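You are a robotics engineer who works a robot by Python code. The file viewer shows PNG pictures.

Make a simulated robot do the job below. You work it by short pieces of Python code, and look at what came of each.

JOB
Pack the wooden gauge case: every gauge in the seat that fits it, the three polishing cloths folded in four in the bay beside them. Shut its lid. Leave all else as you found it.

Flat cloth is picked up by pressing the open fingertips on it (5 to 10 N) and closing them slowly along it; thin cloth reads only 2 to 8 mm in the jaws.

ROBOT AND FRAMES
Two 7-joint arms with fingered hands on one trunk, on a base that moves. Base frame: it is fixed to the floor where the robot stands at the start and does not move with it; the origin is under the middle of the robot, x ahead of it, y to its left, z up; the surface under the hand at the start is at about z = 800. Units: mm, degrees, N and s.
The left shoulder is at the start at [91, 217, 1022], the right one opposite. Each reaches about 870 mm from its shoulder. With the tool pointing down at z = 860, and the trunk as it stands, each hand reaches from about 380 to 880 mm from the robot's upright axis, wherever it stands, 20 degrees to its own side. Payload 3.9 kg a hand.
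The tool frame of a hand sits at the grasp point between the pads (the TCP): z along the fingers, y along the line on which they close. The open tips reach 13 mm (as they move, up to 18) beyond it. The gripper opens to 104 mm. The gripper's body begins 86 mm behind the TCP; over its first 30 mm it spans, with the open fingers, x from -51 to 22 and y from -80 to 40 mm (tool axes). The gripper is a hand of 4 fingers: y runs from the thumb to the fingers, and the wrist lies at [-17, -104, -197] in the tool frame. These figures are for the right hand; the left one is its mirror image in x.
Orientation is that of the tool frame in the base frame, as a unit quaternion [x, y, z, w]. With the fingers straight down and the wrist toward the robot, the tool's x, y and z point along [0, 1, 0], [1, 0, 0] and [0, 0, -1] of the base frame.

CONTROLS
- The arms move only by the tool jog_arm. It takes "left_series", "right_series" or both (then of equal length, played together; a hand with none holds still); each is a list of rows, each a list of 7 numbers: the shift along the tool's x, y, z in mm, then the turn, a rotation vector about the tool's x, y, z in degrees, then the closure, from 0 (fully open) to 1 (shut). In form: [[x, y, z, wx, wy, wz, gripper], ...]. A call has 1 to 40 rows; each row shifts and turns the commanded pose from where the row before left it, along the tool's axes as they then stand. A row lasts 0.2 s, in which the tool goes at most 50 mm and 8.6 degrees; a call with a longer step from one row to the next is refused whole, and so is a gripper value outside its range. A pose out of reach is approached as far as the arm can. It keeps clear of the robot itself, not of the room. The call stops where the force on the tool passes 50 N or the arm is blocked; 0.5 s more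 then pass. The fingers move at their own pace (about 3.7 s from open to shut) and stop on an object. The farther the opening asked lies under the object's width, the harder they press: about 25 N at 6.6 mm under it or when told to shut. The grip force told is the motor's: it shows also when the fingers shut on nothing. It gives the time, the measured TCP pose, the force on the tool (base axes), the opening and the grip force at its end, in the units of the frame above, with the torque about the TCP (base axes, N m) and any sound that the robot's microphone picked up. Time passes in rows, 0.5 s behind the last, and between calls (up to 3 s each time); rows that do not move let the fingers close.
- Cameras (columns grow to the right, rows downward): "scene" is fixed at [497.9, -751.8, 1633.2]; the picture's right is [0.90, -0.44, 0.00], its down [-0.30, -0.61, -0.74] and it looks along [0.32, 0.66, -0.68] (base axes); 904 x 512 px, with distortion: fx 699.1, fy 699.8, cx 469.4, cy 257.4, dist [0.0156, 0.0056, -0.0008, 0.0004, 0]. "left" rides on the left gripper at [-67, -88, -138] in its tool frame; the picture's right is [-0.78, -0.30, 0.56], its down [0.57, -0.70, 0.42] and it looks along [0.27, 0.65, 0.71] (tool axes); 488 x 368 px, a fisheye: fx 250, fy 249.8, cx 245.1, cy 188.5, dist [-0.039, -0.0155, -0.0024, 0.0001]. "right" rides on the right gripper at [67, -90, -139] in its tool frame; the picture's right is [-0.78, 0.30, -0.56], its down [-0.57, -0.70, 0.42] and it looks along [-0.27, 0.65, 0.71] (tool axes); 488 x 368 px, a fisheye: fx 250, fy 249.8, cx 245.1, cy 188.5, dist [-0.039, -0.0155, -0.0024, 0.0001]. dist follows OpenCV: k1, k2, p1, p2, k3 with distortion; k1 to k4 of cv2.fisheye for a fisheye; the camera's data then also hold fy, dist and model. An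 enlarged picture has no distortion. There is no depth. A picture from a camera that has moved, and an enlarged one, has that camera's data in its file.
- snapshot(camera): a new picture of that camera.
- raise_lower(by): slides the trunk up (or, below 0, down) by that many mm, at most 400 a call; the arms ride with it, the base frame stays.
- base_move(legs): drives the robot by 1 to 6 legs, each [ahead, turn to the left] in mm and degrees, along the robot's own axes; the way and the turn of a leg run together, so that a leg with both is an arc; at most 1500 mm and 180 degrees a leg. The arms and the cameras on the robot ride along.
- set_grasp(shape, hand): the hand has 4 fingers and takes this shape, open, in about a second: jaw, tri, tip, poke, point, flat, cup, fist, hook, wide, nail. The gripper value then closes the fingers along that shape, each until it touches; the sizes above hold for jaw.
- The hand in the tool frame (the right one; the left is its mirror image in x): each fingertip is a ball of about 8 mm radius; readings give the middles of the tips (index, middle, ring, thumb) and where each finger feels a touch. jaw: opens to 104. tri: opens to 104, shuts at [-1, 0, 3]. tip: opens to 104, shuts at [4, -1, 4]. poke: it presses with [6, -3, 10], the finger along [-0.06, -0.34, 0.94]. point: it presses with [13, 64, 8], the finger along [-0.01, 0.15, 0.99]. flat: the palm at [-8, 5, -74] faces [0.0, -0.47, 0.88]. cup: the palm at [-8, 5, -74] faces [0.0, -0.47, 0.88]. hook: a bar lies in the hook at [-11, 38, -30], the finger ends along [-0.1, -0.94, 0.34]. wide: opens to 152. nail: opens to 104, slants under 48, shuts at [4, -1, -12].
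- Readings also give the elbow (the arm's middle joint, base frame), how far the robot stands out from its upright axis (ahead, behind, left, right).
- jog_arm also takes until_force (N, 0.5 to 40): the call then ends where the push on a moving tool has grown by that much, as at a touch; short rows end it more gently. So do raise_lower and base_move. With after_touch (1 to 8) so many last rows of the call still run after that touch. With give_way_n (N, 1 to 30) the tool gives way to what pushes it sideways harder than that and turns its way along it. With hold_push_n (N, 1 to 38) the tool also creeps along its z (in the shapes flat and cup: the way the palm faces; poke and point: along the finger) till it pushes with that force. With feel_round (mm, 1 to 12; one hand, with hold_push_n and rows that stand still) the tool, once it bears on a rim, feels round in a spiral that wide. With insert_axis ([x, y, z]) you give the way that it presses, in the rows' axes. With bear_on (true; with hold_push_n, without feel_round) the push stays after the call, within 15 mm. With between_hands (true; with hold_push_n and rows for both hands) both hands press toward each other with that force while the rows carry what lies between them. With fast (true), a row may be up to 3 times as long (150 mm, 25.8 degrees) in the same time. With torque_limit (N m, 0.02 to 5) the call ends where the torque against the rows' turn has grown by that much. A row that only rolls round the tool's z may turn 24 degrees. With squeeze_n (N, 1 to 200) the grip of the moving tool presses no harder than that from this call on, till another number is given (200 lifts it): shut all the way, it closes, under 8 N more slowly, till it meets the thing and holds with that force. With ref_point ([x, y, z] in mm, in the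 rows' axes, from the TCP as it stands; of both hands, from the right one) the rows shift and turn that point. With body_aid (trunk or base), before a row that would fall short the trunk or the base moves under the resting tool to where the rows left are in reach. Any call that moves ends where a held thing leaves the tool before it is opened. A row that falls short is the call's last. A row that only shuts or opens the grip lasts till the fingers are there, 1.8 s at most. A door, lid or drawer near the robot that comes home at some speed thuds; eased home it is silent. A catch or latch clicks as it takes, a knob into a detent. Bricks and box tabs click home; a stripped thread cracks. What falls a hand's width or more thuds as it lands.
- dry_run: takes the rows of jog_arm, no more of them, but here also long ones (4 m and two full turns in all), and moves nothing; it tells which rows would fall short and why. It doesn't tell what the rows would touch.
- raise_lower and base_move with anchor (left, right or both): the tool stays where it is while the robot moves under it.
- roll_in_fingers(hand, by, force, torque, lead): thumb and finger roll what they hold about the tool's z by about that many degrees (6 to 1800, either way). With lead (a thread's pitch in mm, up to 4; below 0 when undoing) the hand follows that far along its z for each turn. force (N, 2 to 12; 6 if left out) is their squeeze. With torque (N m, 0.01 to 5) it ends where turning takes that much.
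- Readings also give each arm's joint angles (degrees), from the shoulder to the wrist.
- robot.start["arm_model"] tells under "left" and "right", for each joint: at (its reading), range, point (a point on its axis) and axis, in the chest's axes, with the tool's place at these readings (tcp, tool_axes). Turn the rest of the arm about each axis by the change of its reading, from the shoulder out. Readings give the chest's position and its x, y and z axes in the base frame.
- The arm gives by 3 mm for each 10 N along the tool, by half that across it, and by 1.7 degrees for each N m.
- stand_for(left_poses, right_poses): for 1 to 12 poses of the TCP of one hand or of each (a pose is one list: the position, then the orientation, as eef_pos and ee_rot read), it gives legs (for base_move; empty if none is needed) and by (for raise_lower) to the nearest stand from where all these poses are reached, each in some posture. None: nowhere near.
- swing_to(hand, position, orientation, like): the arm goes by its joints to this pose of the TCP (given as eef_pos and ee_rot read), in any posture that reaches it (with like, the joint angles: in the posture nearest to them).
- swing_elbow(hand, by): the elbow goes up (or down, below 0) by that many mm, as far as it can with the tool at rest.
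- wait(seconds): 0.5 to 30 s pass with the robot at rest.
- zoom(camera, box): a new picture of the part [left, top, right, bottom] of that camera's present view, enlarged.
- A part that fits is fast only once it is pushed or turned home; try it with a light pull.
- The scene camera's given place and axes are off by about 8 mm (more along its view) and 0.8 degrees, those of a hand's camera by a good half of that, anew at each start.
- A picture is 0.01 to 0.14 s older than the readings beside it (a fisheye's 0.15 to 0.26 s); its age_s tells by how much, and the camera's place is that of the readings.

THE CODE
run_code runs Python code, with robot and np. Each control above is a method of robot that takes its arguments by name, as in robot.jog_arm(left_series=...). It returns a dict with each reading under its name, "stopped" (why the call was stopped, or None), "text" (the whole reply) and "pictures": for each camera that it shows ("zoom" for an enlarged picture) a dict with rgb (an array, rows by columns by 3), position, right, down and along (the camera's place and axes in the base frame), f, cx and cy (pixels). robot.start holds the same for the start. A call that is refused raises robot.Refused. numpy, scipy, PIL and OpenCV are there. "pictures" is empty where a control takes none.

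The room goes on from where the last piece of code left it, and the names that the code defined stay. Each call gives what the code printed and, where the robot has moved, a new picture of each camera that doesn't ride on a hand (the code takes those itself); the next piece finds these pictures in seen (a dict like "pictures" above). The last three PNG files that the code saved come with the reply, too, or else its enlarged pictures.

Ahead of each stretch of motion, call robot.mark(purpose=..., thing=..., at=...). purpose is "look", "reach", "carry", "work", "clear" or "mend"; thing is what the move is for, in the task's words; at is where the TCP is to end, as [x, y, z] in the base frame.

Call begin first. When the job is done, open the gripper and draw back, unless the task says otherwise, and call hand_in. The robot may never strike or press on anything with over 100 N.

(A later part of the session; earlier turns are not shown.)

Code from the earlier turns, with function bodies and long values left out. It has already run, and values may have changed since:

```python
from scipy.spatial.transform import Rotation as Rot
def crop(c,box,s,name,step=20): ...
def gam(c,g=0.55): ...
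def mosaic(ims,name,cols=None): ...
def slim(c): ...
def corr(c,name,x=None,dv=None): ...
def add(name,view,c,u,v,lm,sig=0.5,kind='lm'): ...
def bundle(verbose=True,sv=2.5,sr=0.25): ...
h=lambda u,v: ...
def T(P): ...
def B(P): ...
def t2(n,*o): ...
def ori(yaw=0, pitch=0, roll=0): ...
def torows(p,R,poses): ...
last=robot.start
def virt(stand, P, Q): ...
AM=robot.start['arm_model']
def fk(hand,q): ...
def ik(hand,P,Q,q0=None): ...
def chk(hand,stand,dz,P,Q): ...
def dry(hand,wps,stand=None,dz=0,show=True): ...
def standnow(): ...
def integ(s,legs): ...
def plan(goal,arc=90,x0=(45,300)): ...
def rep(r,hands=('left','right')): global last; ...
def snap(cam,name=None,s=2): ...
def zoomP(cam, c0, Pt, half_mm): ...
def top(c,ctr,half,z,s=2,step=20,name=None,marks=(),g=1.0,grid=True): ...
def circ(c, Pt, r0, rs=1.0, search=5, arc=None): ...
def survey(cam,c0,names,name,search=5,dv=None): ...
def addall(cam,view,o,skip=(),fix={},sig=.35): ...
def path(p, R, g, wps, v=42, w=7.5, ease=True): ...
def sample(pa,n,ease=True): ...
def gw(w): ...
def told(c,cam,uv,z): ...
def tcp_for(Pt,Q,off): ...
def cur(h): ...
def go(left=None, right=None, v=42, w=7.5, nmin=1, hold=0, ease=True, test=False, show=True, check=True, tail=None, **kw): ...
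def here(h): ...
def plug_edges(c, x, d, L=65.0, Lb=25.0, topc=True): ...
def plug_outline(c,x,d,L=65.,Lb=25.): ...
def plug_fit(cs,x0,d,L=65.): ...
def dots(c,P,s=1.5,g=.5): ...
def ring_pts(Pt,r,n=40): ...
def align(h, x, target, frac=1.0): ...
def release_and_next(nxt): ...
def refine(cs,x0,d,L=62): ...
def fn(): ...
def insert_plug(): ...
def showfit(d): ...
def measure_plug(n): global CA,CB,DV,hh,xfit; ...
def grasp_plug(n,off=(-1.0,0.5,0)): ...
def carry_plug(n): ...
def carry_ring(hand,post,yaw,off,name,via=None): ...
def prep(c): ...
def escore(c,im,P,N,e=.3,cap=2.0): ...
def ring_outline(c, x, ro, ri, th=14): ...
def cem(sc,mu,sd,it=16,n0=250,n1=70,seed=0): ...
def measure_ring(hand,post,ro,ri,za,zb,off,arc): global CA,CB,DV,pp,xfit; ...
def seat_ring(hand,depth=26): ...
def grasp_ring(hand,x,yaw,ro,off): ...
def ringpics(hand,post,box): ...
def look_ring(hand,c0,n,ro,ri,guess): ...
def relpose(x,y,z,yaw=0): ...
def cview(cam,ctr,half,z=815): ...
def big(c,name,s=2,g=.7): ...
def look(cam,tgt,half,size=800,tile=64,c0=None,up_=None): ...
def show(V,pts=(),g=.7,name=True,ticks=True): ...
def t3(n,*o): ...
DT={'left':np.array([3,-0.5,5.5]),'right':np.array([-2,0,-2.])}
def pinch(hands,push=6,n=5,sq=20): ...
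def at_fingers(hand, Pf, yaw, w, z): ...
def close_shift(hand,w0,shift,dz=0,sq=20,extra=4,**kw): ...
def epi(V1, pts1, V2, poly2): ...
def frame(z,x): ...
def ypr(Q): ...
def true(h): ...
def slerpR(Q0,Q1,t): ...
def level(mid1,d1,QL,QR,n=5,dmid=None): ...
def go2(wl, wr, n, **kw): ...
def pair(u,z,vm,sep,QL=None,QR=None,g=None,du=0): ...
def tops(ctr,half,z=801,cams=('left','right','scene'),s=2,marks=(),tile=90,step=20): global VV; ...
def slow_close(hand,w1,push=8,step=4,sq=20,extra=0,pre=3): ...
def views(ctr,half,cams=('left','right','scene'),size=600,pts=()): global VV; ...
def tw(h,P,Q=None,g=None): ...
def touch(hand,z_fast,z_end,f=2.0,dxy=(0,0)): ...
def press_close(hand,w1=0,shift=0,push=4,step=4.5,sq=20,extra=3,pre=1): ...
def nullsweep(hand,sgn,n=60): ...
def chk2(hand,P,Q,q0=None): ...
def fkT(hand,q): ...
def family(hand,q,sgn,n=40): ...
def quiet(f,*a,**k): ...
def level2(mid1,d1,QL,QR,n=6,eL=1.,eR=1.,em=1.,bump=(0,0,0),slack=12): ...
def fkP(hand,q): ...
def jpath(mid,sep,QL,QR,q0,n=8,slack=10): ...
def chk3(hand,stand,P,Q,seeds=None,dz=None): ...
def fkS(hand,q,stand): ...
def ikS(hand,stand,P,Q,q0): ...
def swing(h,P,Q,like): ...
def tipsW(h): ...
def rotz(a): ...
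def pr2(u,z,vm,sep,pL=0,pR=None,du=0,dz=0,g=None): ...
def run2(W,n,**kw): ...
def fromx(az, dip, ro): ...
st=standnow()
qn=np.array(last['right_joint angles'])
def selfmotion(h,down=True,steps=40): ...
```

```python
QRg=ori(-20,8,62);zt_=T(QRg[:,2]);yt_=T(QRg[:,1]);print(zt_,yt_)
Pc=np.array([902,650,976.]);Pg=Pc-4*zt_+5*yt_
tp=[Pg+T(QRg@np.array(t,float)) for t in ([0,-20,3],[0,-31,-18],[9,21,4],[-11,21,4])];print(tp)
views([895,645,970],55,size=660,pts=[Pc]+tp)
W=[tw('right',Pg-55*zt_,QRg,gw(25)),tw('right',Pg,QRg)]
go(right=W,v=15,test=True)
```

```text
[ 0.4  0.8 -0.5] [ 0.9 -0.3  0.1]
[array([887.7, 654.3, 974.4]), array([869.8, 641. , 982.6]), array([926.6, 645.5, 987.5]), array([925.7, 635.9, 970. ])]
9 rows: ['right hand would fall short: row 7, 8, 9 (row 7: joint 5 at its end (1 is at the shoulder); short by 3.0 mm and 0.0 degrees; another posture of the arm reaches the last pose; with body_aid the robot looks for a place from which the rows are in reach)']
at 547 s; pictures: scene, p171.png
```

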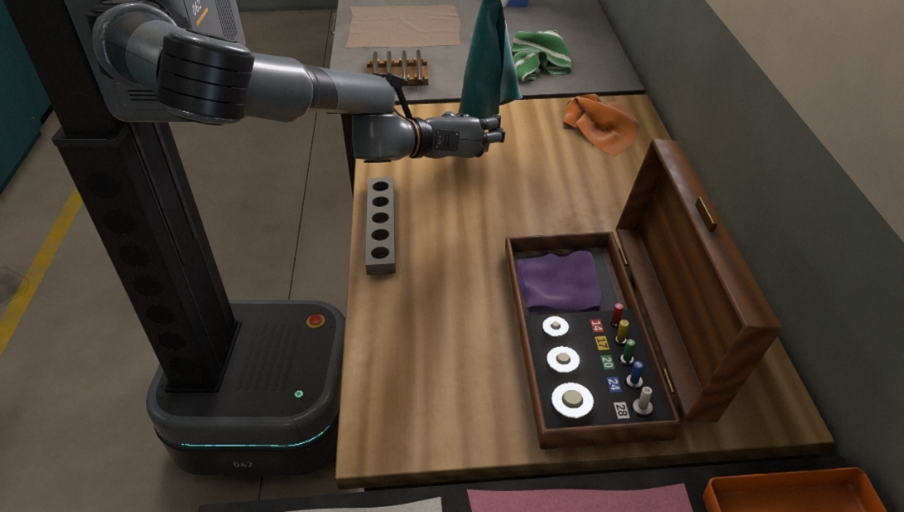

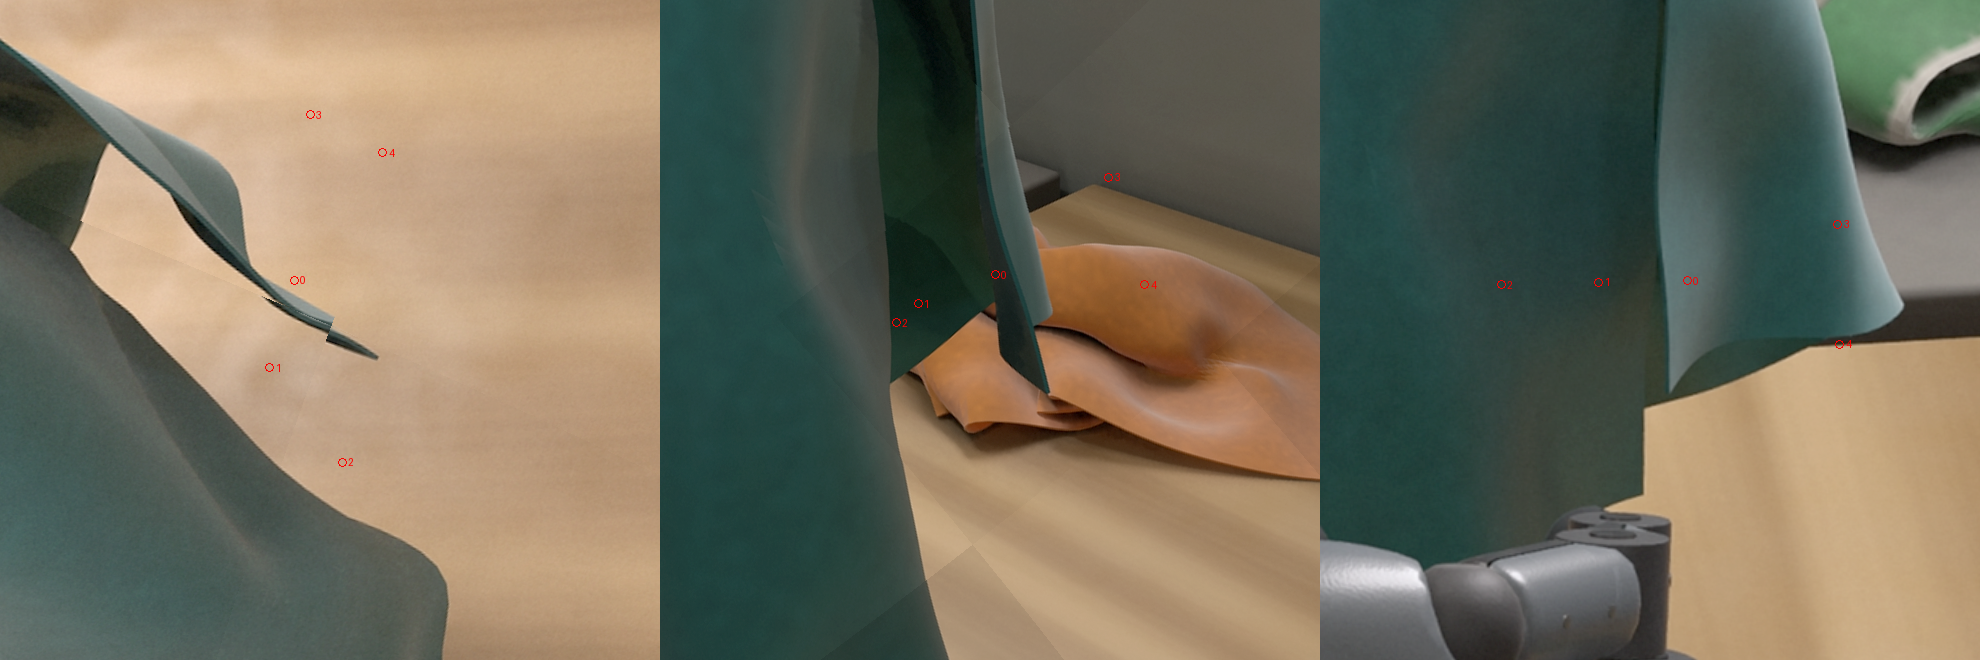

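```python
import io,contextlib
def qt(**kw):
    f=io.StringIO()
    with contextlib.redirect_stdout(f): ok=go(test=True,**kw)
    return ok,f.getvalue()[:170].strip()
for o_ in [(-20,8,50),(-20,8,40),(-10,8,55),(-10,0,60),(-25,0,62),(-30,0,68),(-20,-5,62),(-20,15,45),(-10,10,45),(0,5,55),(-30,5,75),(-20,0,75)]:
    Q=ori(*o_);zt_=T(Q[:,2]);Pg=Pc-4*zt_+5*T(Q[:,1])
    W=[tw('right',Pg-55*zt_,Q,gw(25)),tw('right',Pg,Q)]
    a_=qt(right=W,v=15)
    b_=qt(right=W+[tw('right',[890,600,1000],slerpR(Q,ori(12,0,5),.5)),tw('right',[868,546,1075],ori(12,0,5))],v=18) if a_[0] else ''
    print(o_,a_,b_)
```

```text
(-20, 8, 50) (False, "10 rows: ['right hand would fall short: row 4, 5, 6, 7, 8, 9 (row 4: joint 3, 5 at its end (1 is at the shoulder); short by 15.0 mm and 4.0 degrees; another posture of th") 
(-20, 8, 40) (False, "12 rows: ['right hand would fall short: row 3, 4, 5, 6, 7, 8, 9, 10, 11 (row 3: joint 3, 5 at its end (1 is at the shoulder); short by 9.0 mm and 2.0 degrees; another pos") 
(-10, 8, 55) (True, "10 rows: ['every row is in reach']") (False, "20 rows: ['right hand would fall short: row 16, 17, 18, 19 (row 16: joint 3, 5 at its end (1 is at the shoulder); short by 9.0 mm and 3.0 degrees; another posture of the")
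(-10, 0, 60) (True, "10 rows: ['every row is in reach']") (False, "20 rows: ['right hand would fall short: row 17, 18, 19 (row 17: joint 3, 5 at its end (1 is at the shoulder); short by 16.0 mm and 5.0 degrees; another posture of the arm")
(-25, 0, 62) (False, "9 rows: ['right hand would fall short: row 4, 5, 6, 7, 8, 9 (row 4: joint 3, 5 at its end (1 is at the shoulder); short by 7.0 mm and 1.0 degrees; another posture of the") 
(-30, 0, 68) (False, "9 rows: ['right hand would fall short: row 4, 5, 6, 7, 8 (row 4: joint 3, 5 at its end (1 is at the shoulder); short by 16.0 mm and 2.0 degrees; another posture of the ar") 
(-20, -5, 62) (True, "9 rows: ['every row is in reach']") (False, "19 rows: ['right hand would fall short: row 15, 16, 17, 18 (row 15: joint 3, 5 at its end (1 is at the shoulder); short by 9.0 mm and 3.0 degrees; another posture of the")
(-20, 15, 45) (False, "11 rows: ['right hand would fall short: row 3, 4, 5, 6, 7, 8, 9, 10 (row 3: joint 3, 5 at its end (1 is at the shoulder); short by 9.0 mm and 2.0 degrees; another posture") 
(-10, 10, 45) (True, "11 rows: ['every row is in reach']") (False, "20 rows: ['right hand would fall short: row 14, 16, 18 (row 14: joint 3, 5 at its end (1 is at the shoulder); short by 8.0 mm and 3.0 degrees; another posture of the arm")
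(0, 5, 55) (True, "11 rows: ['every row is in reach']") (False, "19 rows: ['right hand would fall short: row 16, 17, 18 (row 16: joint 3, 5 at its end (1 is at the shoulder); short by 8.0 mm and 2.0 degrees; another posture of the arm")
(-30, 5, 75) (True, "8 rows: ['every row is in reach']") (False, "20 rows: ['right hand would fall short: row 9, 10, 11, 12, 13, 14, 15 (row 9: joint 5 at its end (1 is at the shoulder); short by 4.0 mm and 6.0 degrees; another posture")
(-20, 0, 75) (True, "9 rows: ['every row is in reach']") (False, "20 rows: ['right hand would fall short: row 17, 18, 19 (row 17: joint 3, 5 at its end (1 is at the shoulder); short by 10.0 mm and 4.0 degrees; another posture of the arm")
at 551 s; pictures: scene
```

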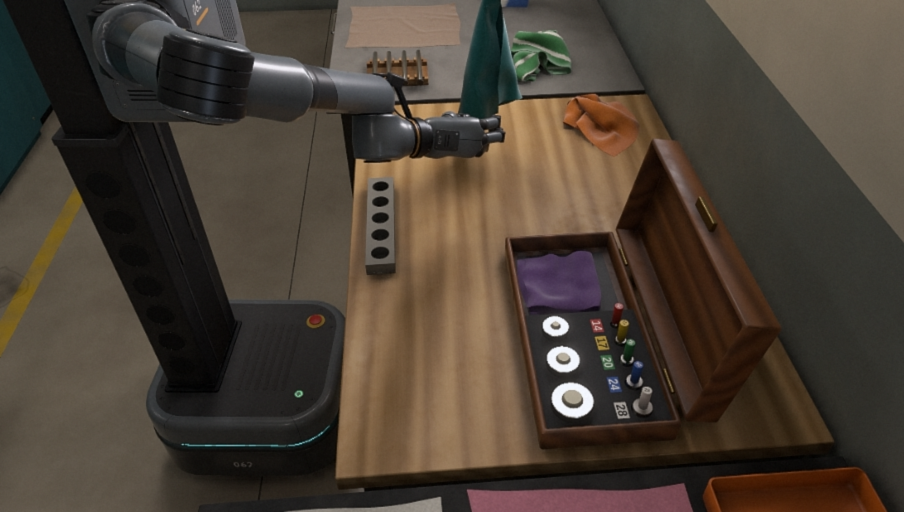

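```python
def selfm(h,q,steps=30,show=True):
    q=np.array(q,float);rg=np.array(AM[h]['range'])
    def f(q):
        p,R,pts,_=fk(h,q);return p,R,pts[3]
    p0,R0,_=f(q);prev=None;out=[]
    for i in range(steps):
        J=np.zeros((6,7));E=np.zeros(7);p,R,el=f(q)
        for k in range(7):
            d=np.zeros(7);d[k]=.05;p1,R1,e1=f(q+d);J[:,k]=np.r_[p1-p,5*Rot.from_matrix(R1@R.T).as_rotvec(degrees=True)]/.05;E[k]=(e1[2]-el[2])/.05
        n=np.linalg.svd(J)[2][-1]
        n=n*-np.sign(E@n) if prev is None else n*np.sign(n@prev);prev=n
        q=q+8*n+np.linalg.pinv(J)@np.r_[p0-p,5*Rot.from_matrix(R0@R.T).as_rotvec(degrees=True)]
        if i%6==0: out.append('%s %d%s'%(np.round(q).astype(int),round(el[2]+last['chest position'][2]),'' if np.all((q>rg[:,0])&(q<rg[:,1])) else ' LIMIT'))
    print('      '+'\n      '.join(out))
q=last['right_joint angles']
for P_,o_ in [([880,600,1000],(-10,0,60)),([903,645,978],(-10,0,60)),([895,620,990],(5,0,50)),([890,600,1000],(12,0,38))]:
    q,e,m,_=ikS('right',standnow(),P_,ori(*o_),q);print(P_,o_,np.round(q),round(e));selfm('right',q)
```

```text
[880, 600, 1000] (-10, 0, 60) [ 116.   58. -130.  116.  149.   24.   40.] 0
      [ 114   60 -126  116  152   21   35] 1335
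      [ 101   67 -109  112  177   12    2] 1292 LIMIT
      [ 92  69 -99 107 206   7 -33] 1262 LIMIT
      [ 85  70 -95 102 237   4 -68] 1240 LIMIT
      [  76   70  -89  100  267    3 -103] 1217 LIMIT
[903, 645, 978] (-10, 0, 60) [ 115.   46. -129.  108.  152.   27.   43.] 0
      [ 112   48 -126  108  155   25   38] 1326
      [  99   56 -108  105  176   16    4] 1278 LIMIT
      [ 88  59 -95 100 203  11 -31] 1239 LIMIT
      [ 77  60 -85  95 231   9 -67] 1202 LIMIT
      [ 58  57 -65  93 249  16 -99] 1139 LIMIT
[895, 620, 990] (5, 0, 50) [ 107.   58. -119.  107.  122.    4.   49.] 0
      [ 106   58 -117  107  127    3   44] 1303
      [ 106   58 -113  102  161   -3   11] 1298
      [ 109   55 -118   95  195   -9  -21] 1308 LIMIT
      [ 116   49 -131   89  230  -18  -48] 1328 LIMIT
      [ 126   34 -154   85  261  -34  -62] 1359 LIMIT
[890, 600, 1000] (12, 0, 38) [ 50.  52. -45. 107.  74. -50.  51.] 0
      [ 47  49 -40 106  72 -53  50] 1089
      [ 35  23 -18 104  54 -76  38] 987
      [ 35  -5   1 101  32 -94  20] 950
      [  45  -28   25   97    8 -101    0] 988 LIMIT
      [  67  -41   57   95  -12 -100  -16] 1056 LIMIT
at 551 s; pictures: none, as the robot has not moved
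```

```python
Q=ori(-14,0,62);zt_=T(Q[:,2]);Pg=Pc-4*zt_+5*T(Q[:,1])
W=[tw('right',Pg-55*zt_,Q,gw(25)),tw('right',Pg,Q)]
for mids in [[(5,0,50),(20,0,35),(22,0,15)],[(15,0,55),(32,0,40),(28,0,18)],[(15,10,55),(25,15,35),(20,10,15)],[(10,-10,55),(25,-15,35),(20,-10,15)],[(25,0,60),(45,0,40),(35,0,15)]]:
    W2=[tw('right',p_,ori(*o_)) for p_,o_ in zip([[895,625,988],[888,595,1010],[878,565,1045]],mids)]+[tw('right',[868,546,1075],ori(15,0,5)),tw('right',[937,545,984]),tw('right',[1005,545,911],ori(12,10,5)),tw('right',[875,545,822],ori(12,20,0))]
    print(mids,qt(right=W+W2,v=30,w=7))
```

```text
[(5, 0, 50), (20, 0, 35), (22, 0, 15)] (True, "32 rows: ['every row is in reach']")
[(15, 0, 55), (32, 0, 40), (28, 0, 18)] (True, "35 rows: ['every row is in reach']")
[(15, 10, 55), (25, 15, 35), (20, 10, 15)] (True, "34 rows: ['every row is in reach']")
[(10, -10, 55), (25, -15, 35), (20, -10, 15)] (True, "34 rows: ['every row is in reach']")
[(25, 0, 60), (45, 0, 40), (35, 0, 15)] (True, "39 rows: ['every row is in reach']")
at 554 s; pictures: scene
```

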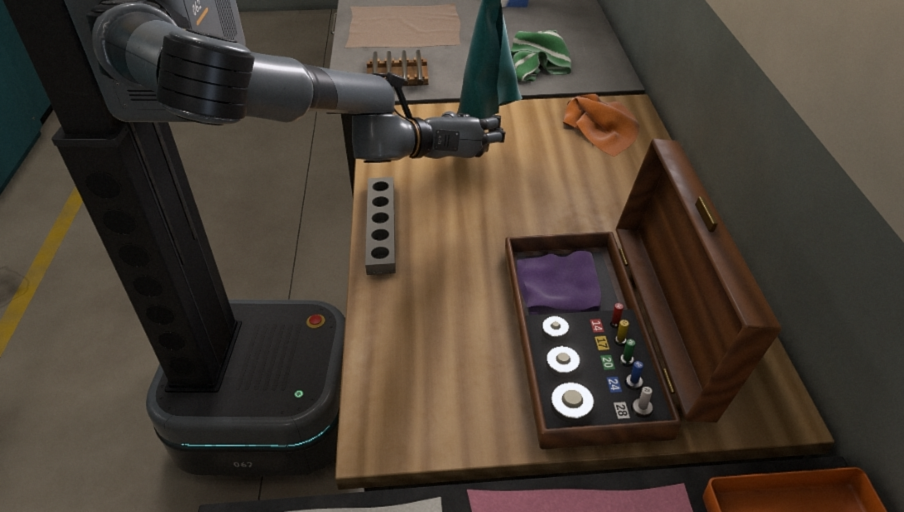

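```python
robot.mark(purpose='reach',thing='adjacent corner of the hanging teal cloth',at=B(Pg).tolist())
go(right=[tw('right',Pg-48*zt_,Q,gw(26))],v=15)
print(last['right_joint angles'])
tp=[Pg+T(Q@np.array(t,float)) for t in ([0,-21,3],[0,-31,-18],[9,21,4],[-11,21,4])]
views([895,645,970],55,size=660,pts=[Pc]+tp)
```

```text
t=555.2 stopped: None
  right T [893.  603.8 999.2] ypr [-14.1  -0.2  62.4] F [-0.5  1.3 -0.2] w 24.1 gf 0.0 {}
[109.1, 60.0, -120.0, 113.3, 162.2, 22.5, 25.9]
at 556 s; pictures: scene, p172.png
```

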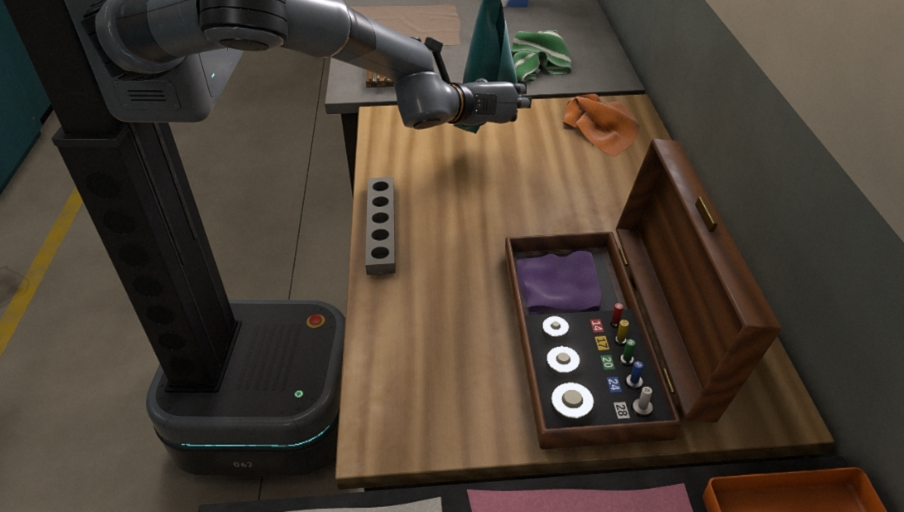

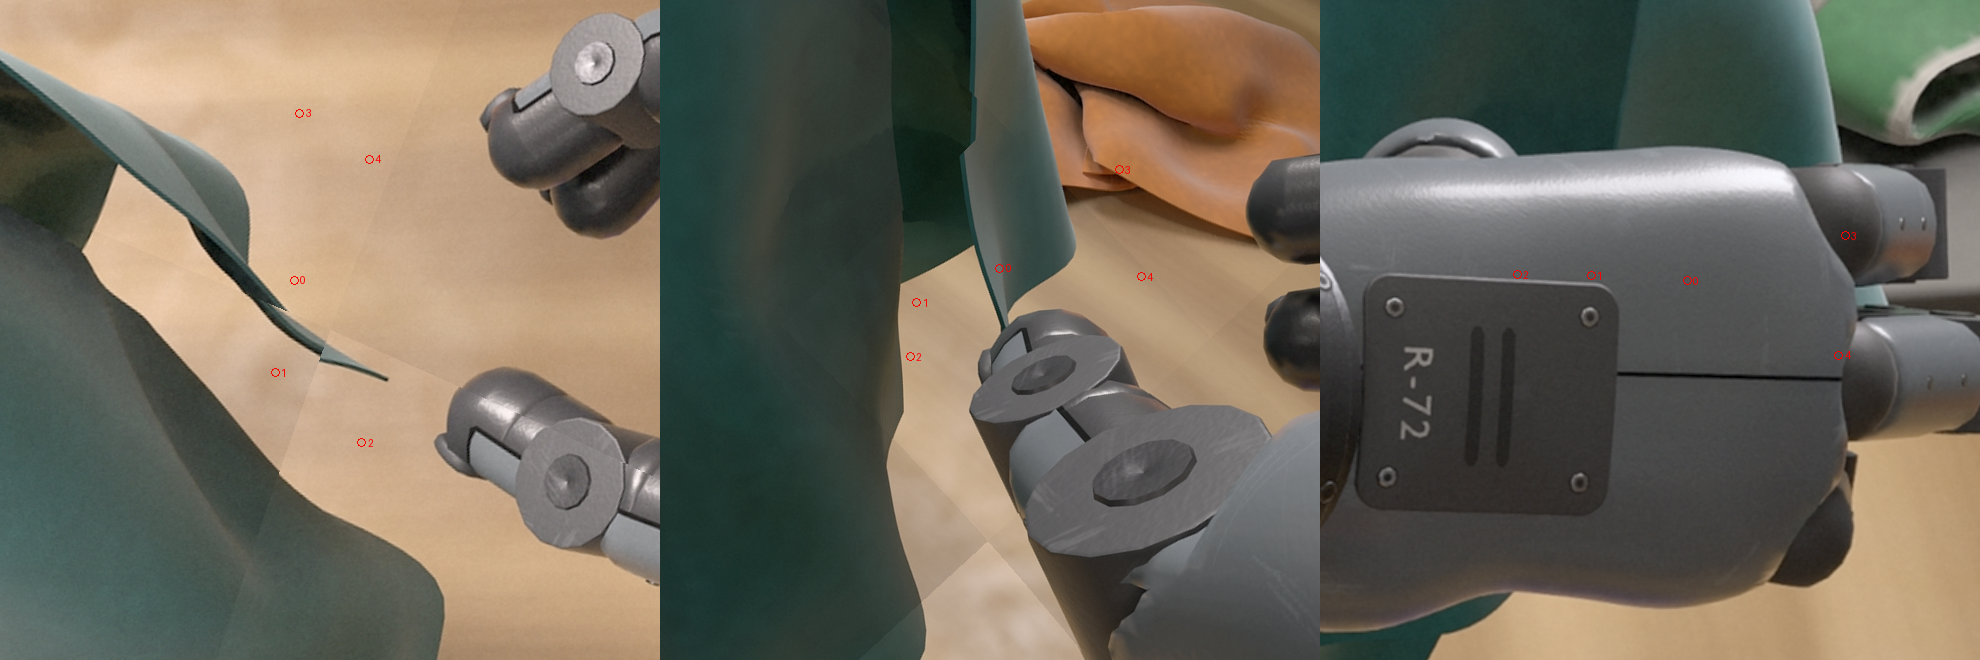

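```python
yt_=T(Q[:,1]);Pg2=Pg-5*yt_+3*zt_+[0,0,1]
go(right=[tw('right',Pg2-26*zt_-4*yt_,Q),tw('right',Pg2,Q)],v=11)
views([895,648,975],45,size=700,cams=('left','right'),pts=[true('right')])
```

```text
t=560.4 stopped: None
  right T [898.7 648.9 976.6] ypr [-14.1  -0.2  62.5] F [-0.6  1.5  0.3] w 24.4 gf 0.0 {}
at 561 s; pictures: scene, p173.png
```

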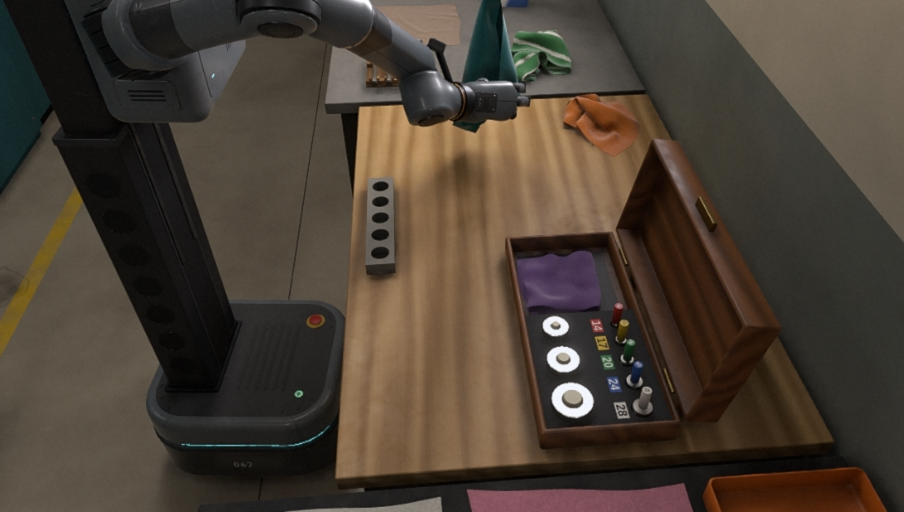

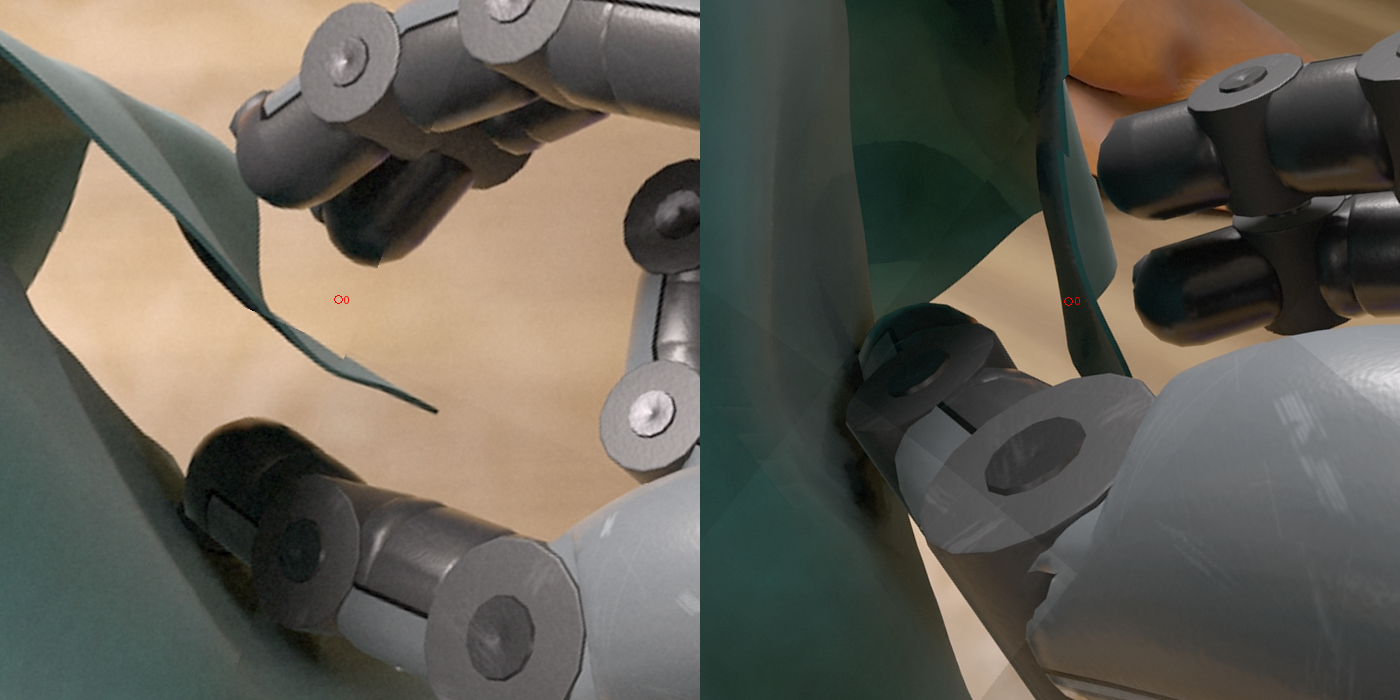

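```python
robot.mark(purpose='work',thing='pinch the teal cloth\'s second corner and spread the cloth',at=B([868,547,1078]).tolist())
close_shift('right',25,0,dz=3)
print(last['right_fingertips'])
views([897,650,976],40,size=600,cams=('left','right'),pts=[true('right')])
wl=[tw('left',[888,690,1160],ori(-35,-4,2)),tw('left',[884,712,1140],ori(-80,-10,5)),tw('left',[877,737,1108],ori(-125,-17,10)),tw('left',[868,752,1078],ori(-163,-24,14))]
wr=[tw('right',p_,ori(*o_)) for p_,o_ in zip([[895,628,990],[888,595,1012],[878,565,1046],[868,547,1078]],[(5,0,50),(20,0,35),(22,0,17),(15,0,6)])]
print([round(np.linalg.norm(a_[0]-DT['left']-b_[0]+DT['right'])) for a_,b_ in zip(wl,wr)])
go2(wl,wr,27,test=True)
```

```text
t=565.0 stopped: None
  right T [899.9 652.1 975. ] ypr [-14.1  -0.2  62.5] F [-0.6  1.6  0. ] w 0.0 gf 20.2 {'right_mean force': [0.08, 1.72, -0.02]}
[[7.5, 3.2, 3.7], [-11.5, 0.7, 3.0], [-31.0, -5.2, -64.3], [-0.1, -6.1, 2.3]]
[181, 173, 183, 205]
['every row is in reach']
at 566 s; pictures: scene, p174.png
```

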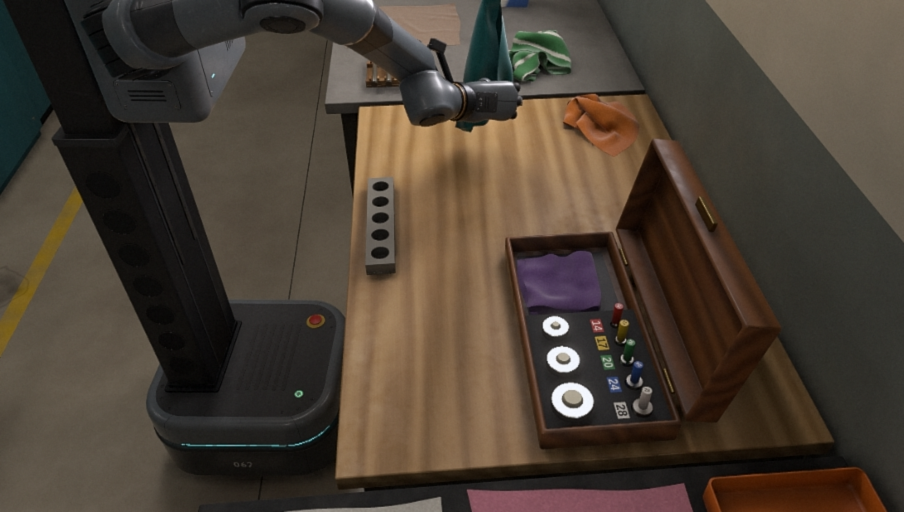

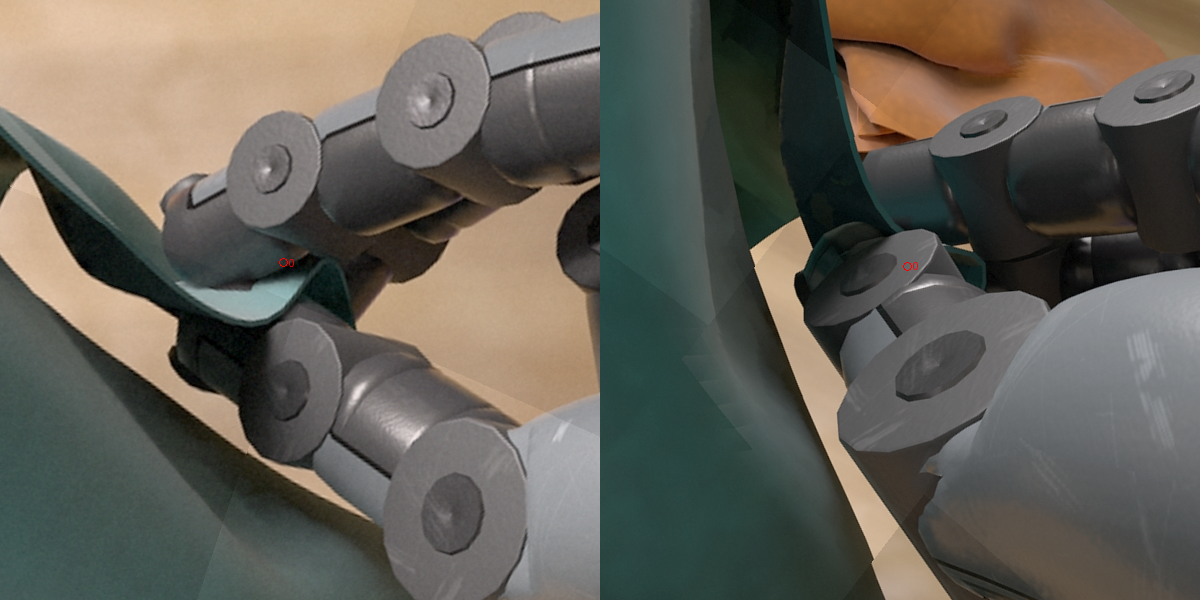

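```python
import inspect
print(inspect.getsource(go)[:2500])
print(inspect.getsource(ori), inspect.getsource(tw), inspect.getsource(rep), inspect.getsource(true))
print(wl[-1][0],wr[-1][0],len(wl))
robot.mark(purpose='work',thing='teal polishing cloth',at=B([868,547,1078]).tolist())
r=go2(wl,wr,27)
robot.wait(seconds=2)
S0=snap('scene')
views([868,650,970],190,size=640)
```

```text
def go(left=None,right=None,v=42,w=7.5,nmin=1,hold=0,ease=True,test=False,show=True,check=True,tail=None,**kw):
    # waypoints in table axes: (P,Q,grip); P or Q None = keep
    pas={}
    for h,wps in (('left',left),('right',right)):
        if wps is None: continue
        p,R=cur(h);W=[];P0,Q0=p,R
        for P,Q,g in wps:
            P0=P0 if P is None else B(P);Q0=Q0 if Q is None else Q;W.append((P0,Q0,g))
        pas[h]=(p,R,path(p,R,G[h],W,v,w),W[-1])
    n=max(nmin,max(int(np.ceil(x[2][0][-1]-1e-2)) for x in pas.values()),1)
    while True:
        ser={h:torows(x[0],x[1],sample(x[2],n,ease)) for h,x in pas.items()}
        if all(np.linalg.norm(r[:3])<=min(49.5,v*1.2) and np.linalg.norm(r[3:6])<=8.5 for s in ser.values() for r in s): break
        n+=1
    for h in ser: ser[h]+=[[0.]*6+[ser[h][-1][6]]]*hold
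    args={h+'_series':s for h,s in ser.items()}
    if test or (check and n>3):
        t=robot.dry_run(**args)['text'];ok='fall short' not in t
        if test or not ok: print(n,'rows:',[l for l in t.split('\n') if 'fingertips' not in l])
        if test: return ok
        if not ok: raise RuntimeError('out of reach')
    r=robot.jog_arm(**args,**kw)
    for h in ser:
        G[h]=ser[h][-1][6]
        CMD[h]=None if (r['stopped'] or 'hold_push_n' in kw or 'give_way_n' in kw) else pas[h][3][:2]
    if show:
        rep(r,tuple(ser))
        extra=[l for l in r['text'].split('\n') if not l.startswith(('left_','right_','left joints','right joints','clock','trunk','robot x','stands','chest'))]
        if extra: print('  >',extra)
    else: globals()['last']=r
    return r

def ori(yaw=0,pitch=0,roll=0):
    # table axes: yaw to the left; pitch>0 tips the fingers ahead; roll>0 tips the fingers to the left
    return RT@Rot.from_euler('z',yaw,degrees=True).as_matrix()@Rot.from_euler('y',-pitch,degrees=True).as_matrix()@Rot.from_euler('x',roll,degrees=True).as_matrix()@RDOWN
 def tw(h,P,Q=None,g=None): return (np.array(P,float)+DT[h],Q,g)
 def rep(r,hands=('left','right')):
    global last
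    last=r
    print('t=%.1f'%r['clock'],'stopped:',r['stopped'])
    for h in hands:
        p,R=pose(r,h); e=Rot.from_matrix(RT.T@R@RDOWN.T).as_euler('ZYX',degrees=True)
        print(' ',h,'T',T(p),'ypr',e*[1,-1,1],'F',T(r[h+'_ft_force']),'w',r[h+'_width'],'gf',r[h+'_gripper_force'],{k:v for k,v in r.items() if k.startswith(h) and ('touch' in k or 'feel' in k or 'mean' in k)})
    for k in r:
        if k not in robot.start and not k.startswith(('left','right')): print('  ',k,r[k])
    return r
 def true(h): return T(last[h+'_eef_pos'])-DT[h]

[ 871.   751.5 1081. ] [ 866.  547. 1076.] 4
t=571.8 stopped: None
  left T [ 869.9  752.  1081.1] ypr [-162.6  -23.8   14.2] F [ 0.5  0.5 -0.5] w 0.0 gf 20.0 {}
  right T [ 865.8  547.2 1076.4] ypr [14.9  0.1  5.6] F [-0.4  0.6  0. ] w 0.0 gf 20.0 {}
at 574 s; pictures: scene, p175.png
```

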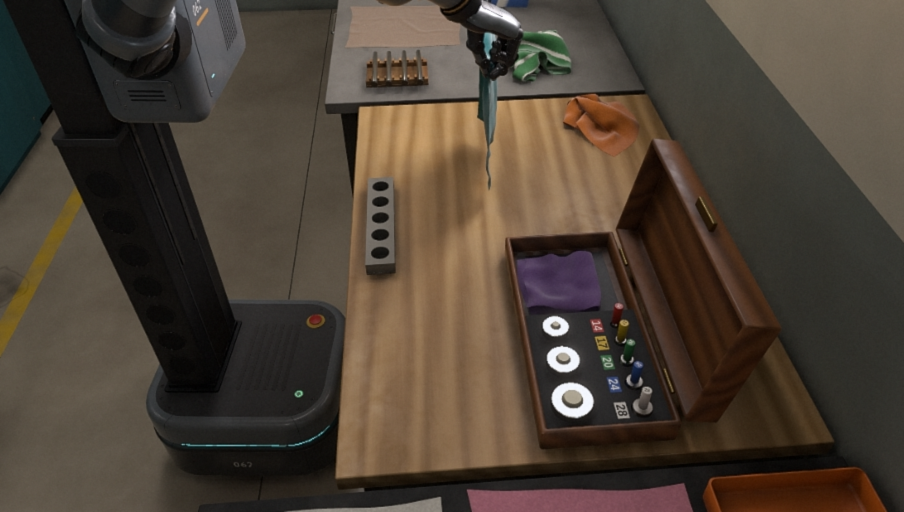

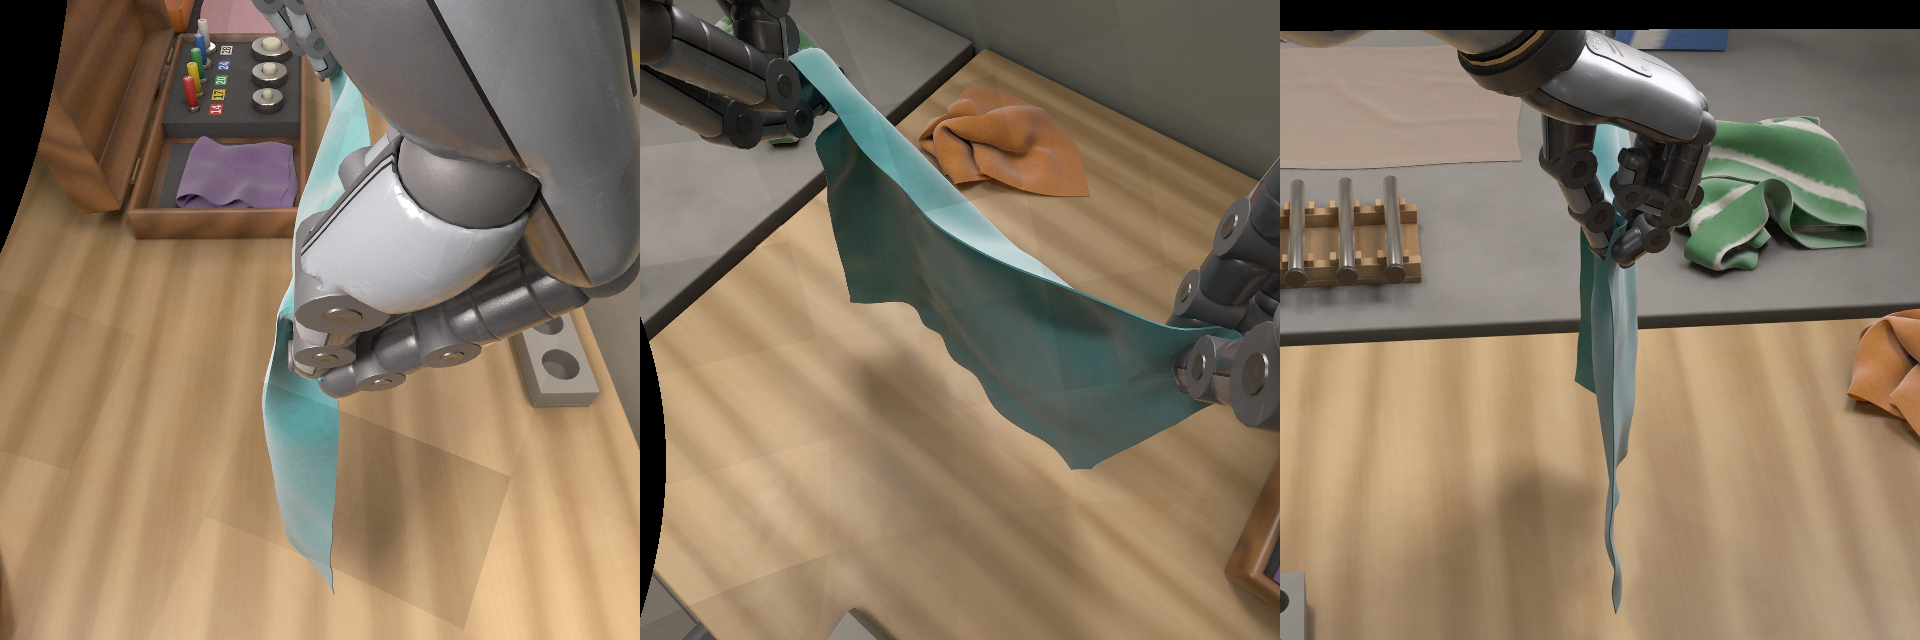

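```python
a=t3('botR',(VV['right'],440,468),(VV['scene'],336,612))
b=t3('botL',(VV['left'],333,592),(VV['right'],211,301),(VV['scene'],297,381))
print(np.linalg.norm(a-b), true('left'), true('right'))
print(tipsW('left'));print(tipsW('right'))
def onplane(V,x,y,u0):
    o=T(V['position']);d=T(V['along']+(x-V['cx'])/V['f']*V['right']+(y-V['cy'])/V['f']*V['down'])
    return o+d*(u0-o[0])/d[0]
print(T(VV['right']['position']))
for x,y in [(152,60),(200,130),(260,190),(320,235),(380,265),(440,290),(520,327),(590,333)]:
    print([onplane(VV['right'],x,y,u0).round() for u0 in (855,868)])
views([868,735,1065],55,size=640)
views([868,560,1065],55,size=640)
```

```text
botR [868.5 534.3 842.3] [3.6 3.6]
botL [865.  771.5 854.1] [2.8 2.  1.1]
237.5982615454435 [ 866.9  752.5 1078.1] [ 867.8  547.2 1078.4]
[array([ 866.6,  758.7, 1072.9]), array([ 871.6,  741.9, 1077. ]), array([ 847.2,  732.3, 1143.3]), array([ 873.6,  753.2, 1078. ])]
[array([ 870.8,  555.4, 1074.8]), array([ 871.3,  536.6, 1074.3]), array([ 872.2,  510. , 1139.4]), array([ 861.9,  545.8, 1076.1])]
[ 774.3  577.2 1221.4]
[array([ 855.,  711., 1116.]), array([ 868.,  733., 1099.])]
[array([ 855.,  695., 1096.]), array([ 868.,  715., 1075.])]
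[array([ 855.,  668., 1082.]), array([ 868.,  683., 1060.])]
[array([ 855.,  640., 1078.]), array([ 868.,  650., 1055.])]
[array([ 855.,  613., 1083.]), array([ 868.,  619., 1061.])]
[array([ 855.,  591., 1090.]), array([ 868.,  593., 1069.])]
[array([ 855.,  566., 1096.]), array([ 868.,  564., 1076.])]
[array([ 855.,  552., 1111.]), array([ 868.,  548., 1093.])]
at 574 s; pictures: p176.png, p177.png
```

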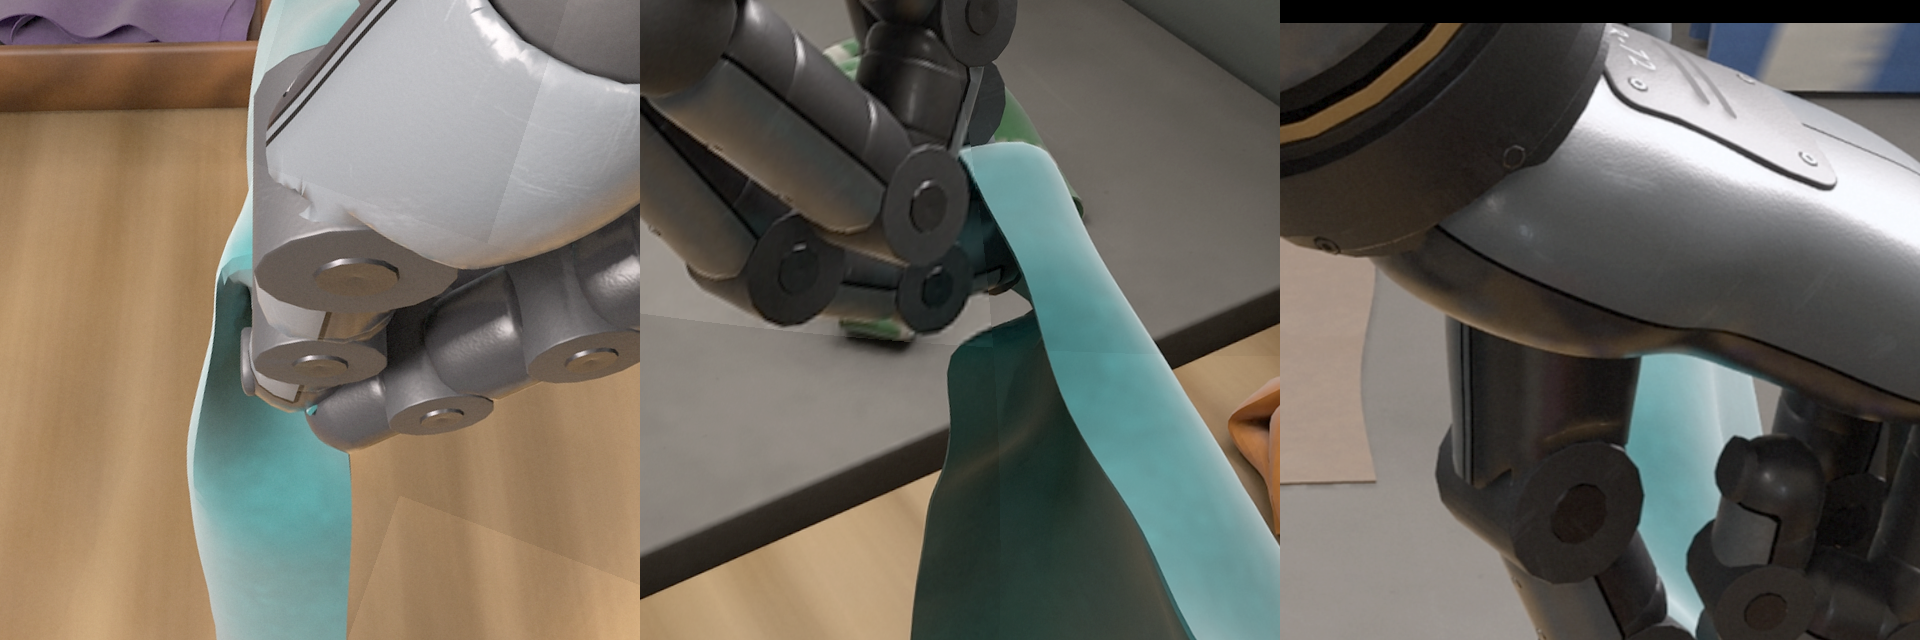

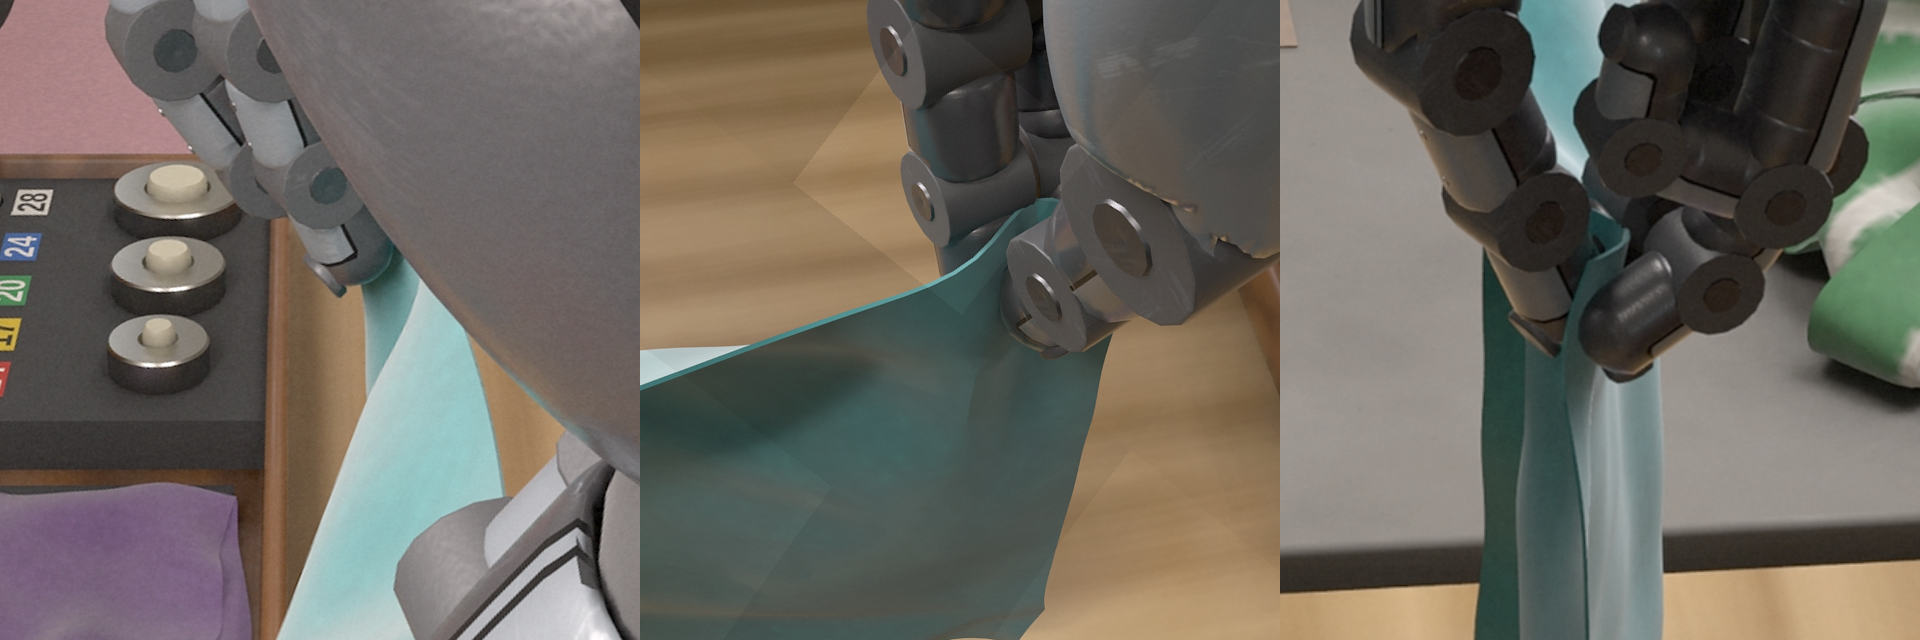

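```python
def pz(u,z,vm,sep,QL,QR,g=None,du=0,dz=0):
    # offsets act on the left hand only
    return (np.array([u+du,vm+sep/2,z+dz])+DT['left'],QL,g),(np.array([u,vm-sep/2,z])+DT['right'],QR,g)
QLf=ori(-163,-25,12)
W=[pz(868,1042,650,212,QLf,ori(12,0,5),dz=-11),
   pz(892,1015,650,212,QLf,ori(12,5,5),du=-2,dz=-10),
   pz(937,984,650,212,QLf,ori(12,10,5),du=-4,dz=-9),
   pz(1008,911,650,212,QLf,ori(12,10,5),du=-6,dz=-8)]
print(run2(W,16,test=True))
robot.mark(purpose='work',thing='teal polishing cloth',at=B([1008,544,911]).tolist())
r=run2(W,16)
S0=snap('scene')
tops([920,650],160)
```

```text
['every row is in reach']
True
t=577.4 stopped: None
  left T [1003.9  755.9  905.9] ypr [-162.5  -25.    12.4] F [ 0.   0.5 -0.2] w 0.0 gf 19.4 {}
  right T [1005.8  542.4  909.7] ypr [12.1 10.   4.8] F [-0.4  0.6  0.4] w 0.0 gf 20.5 {}
at 578 s; pictures: scene, p178.png
```

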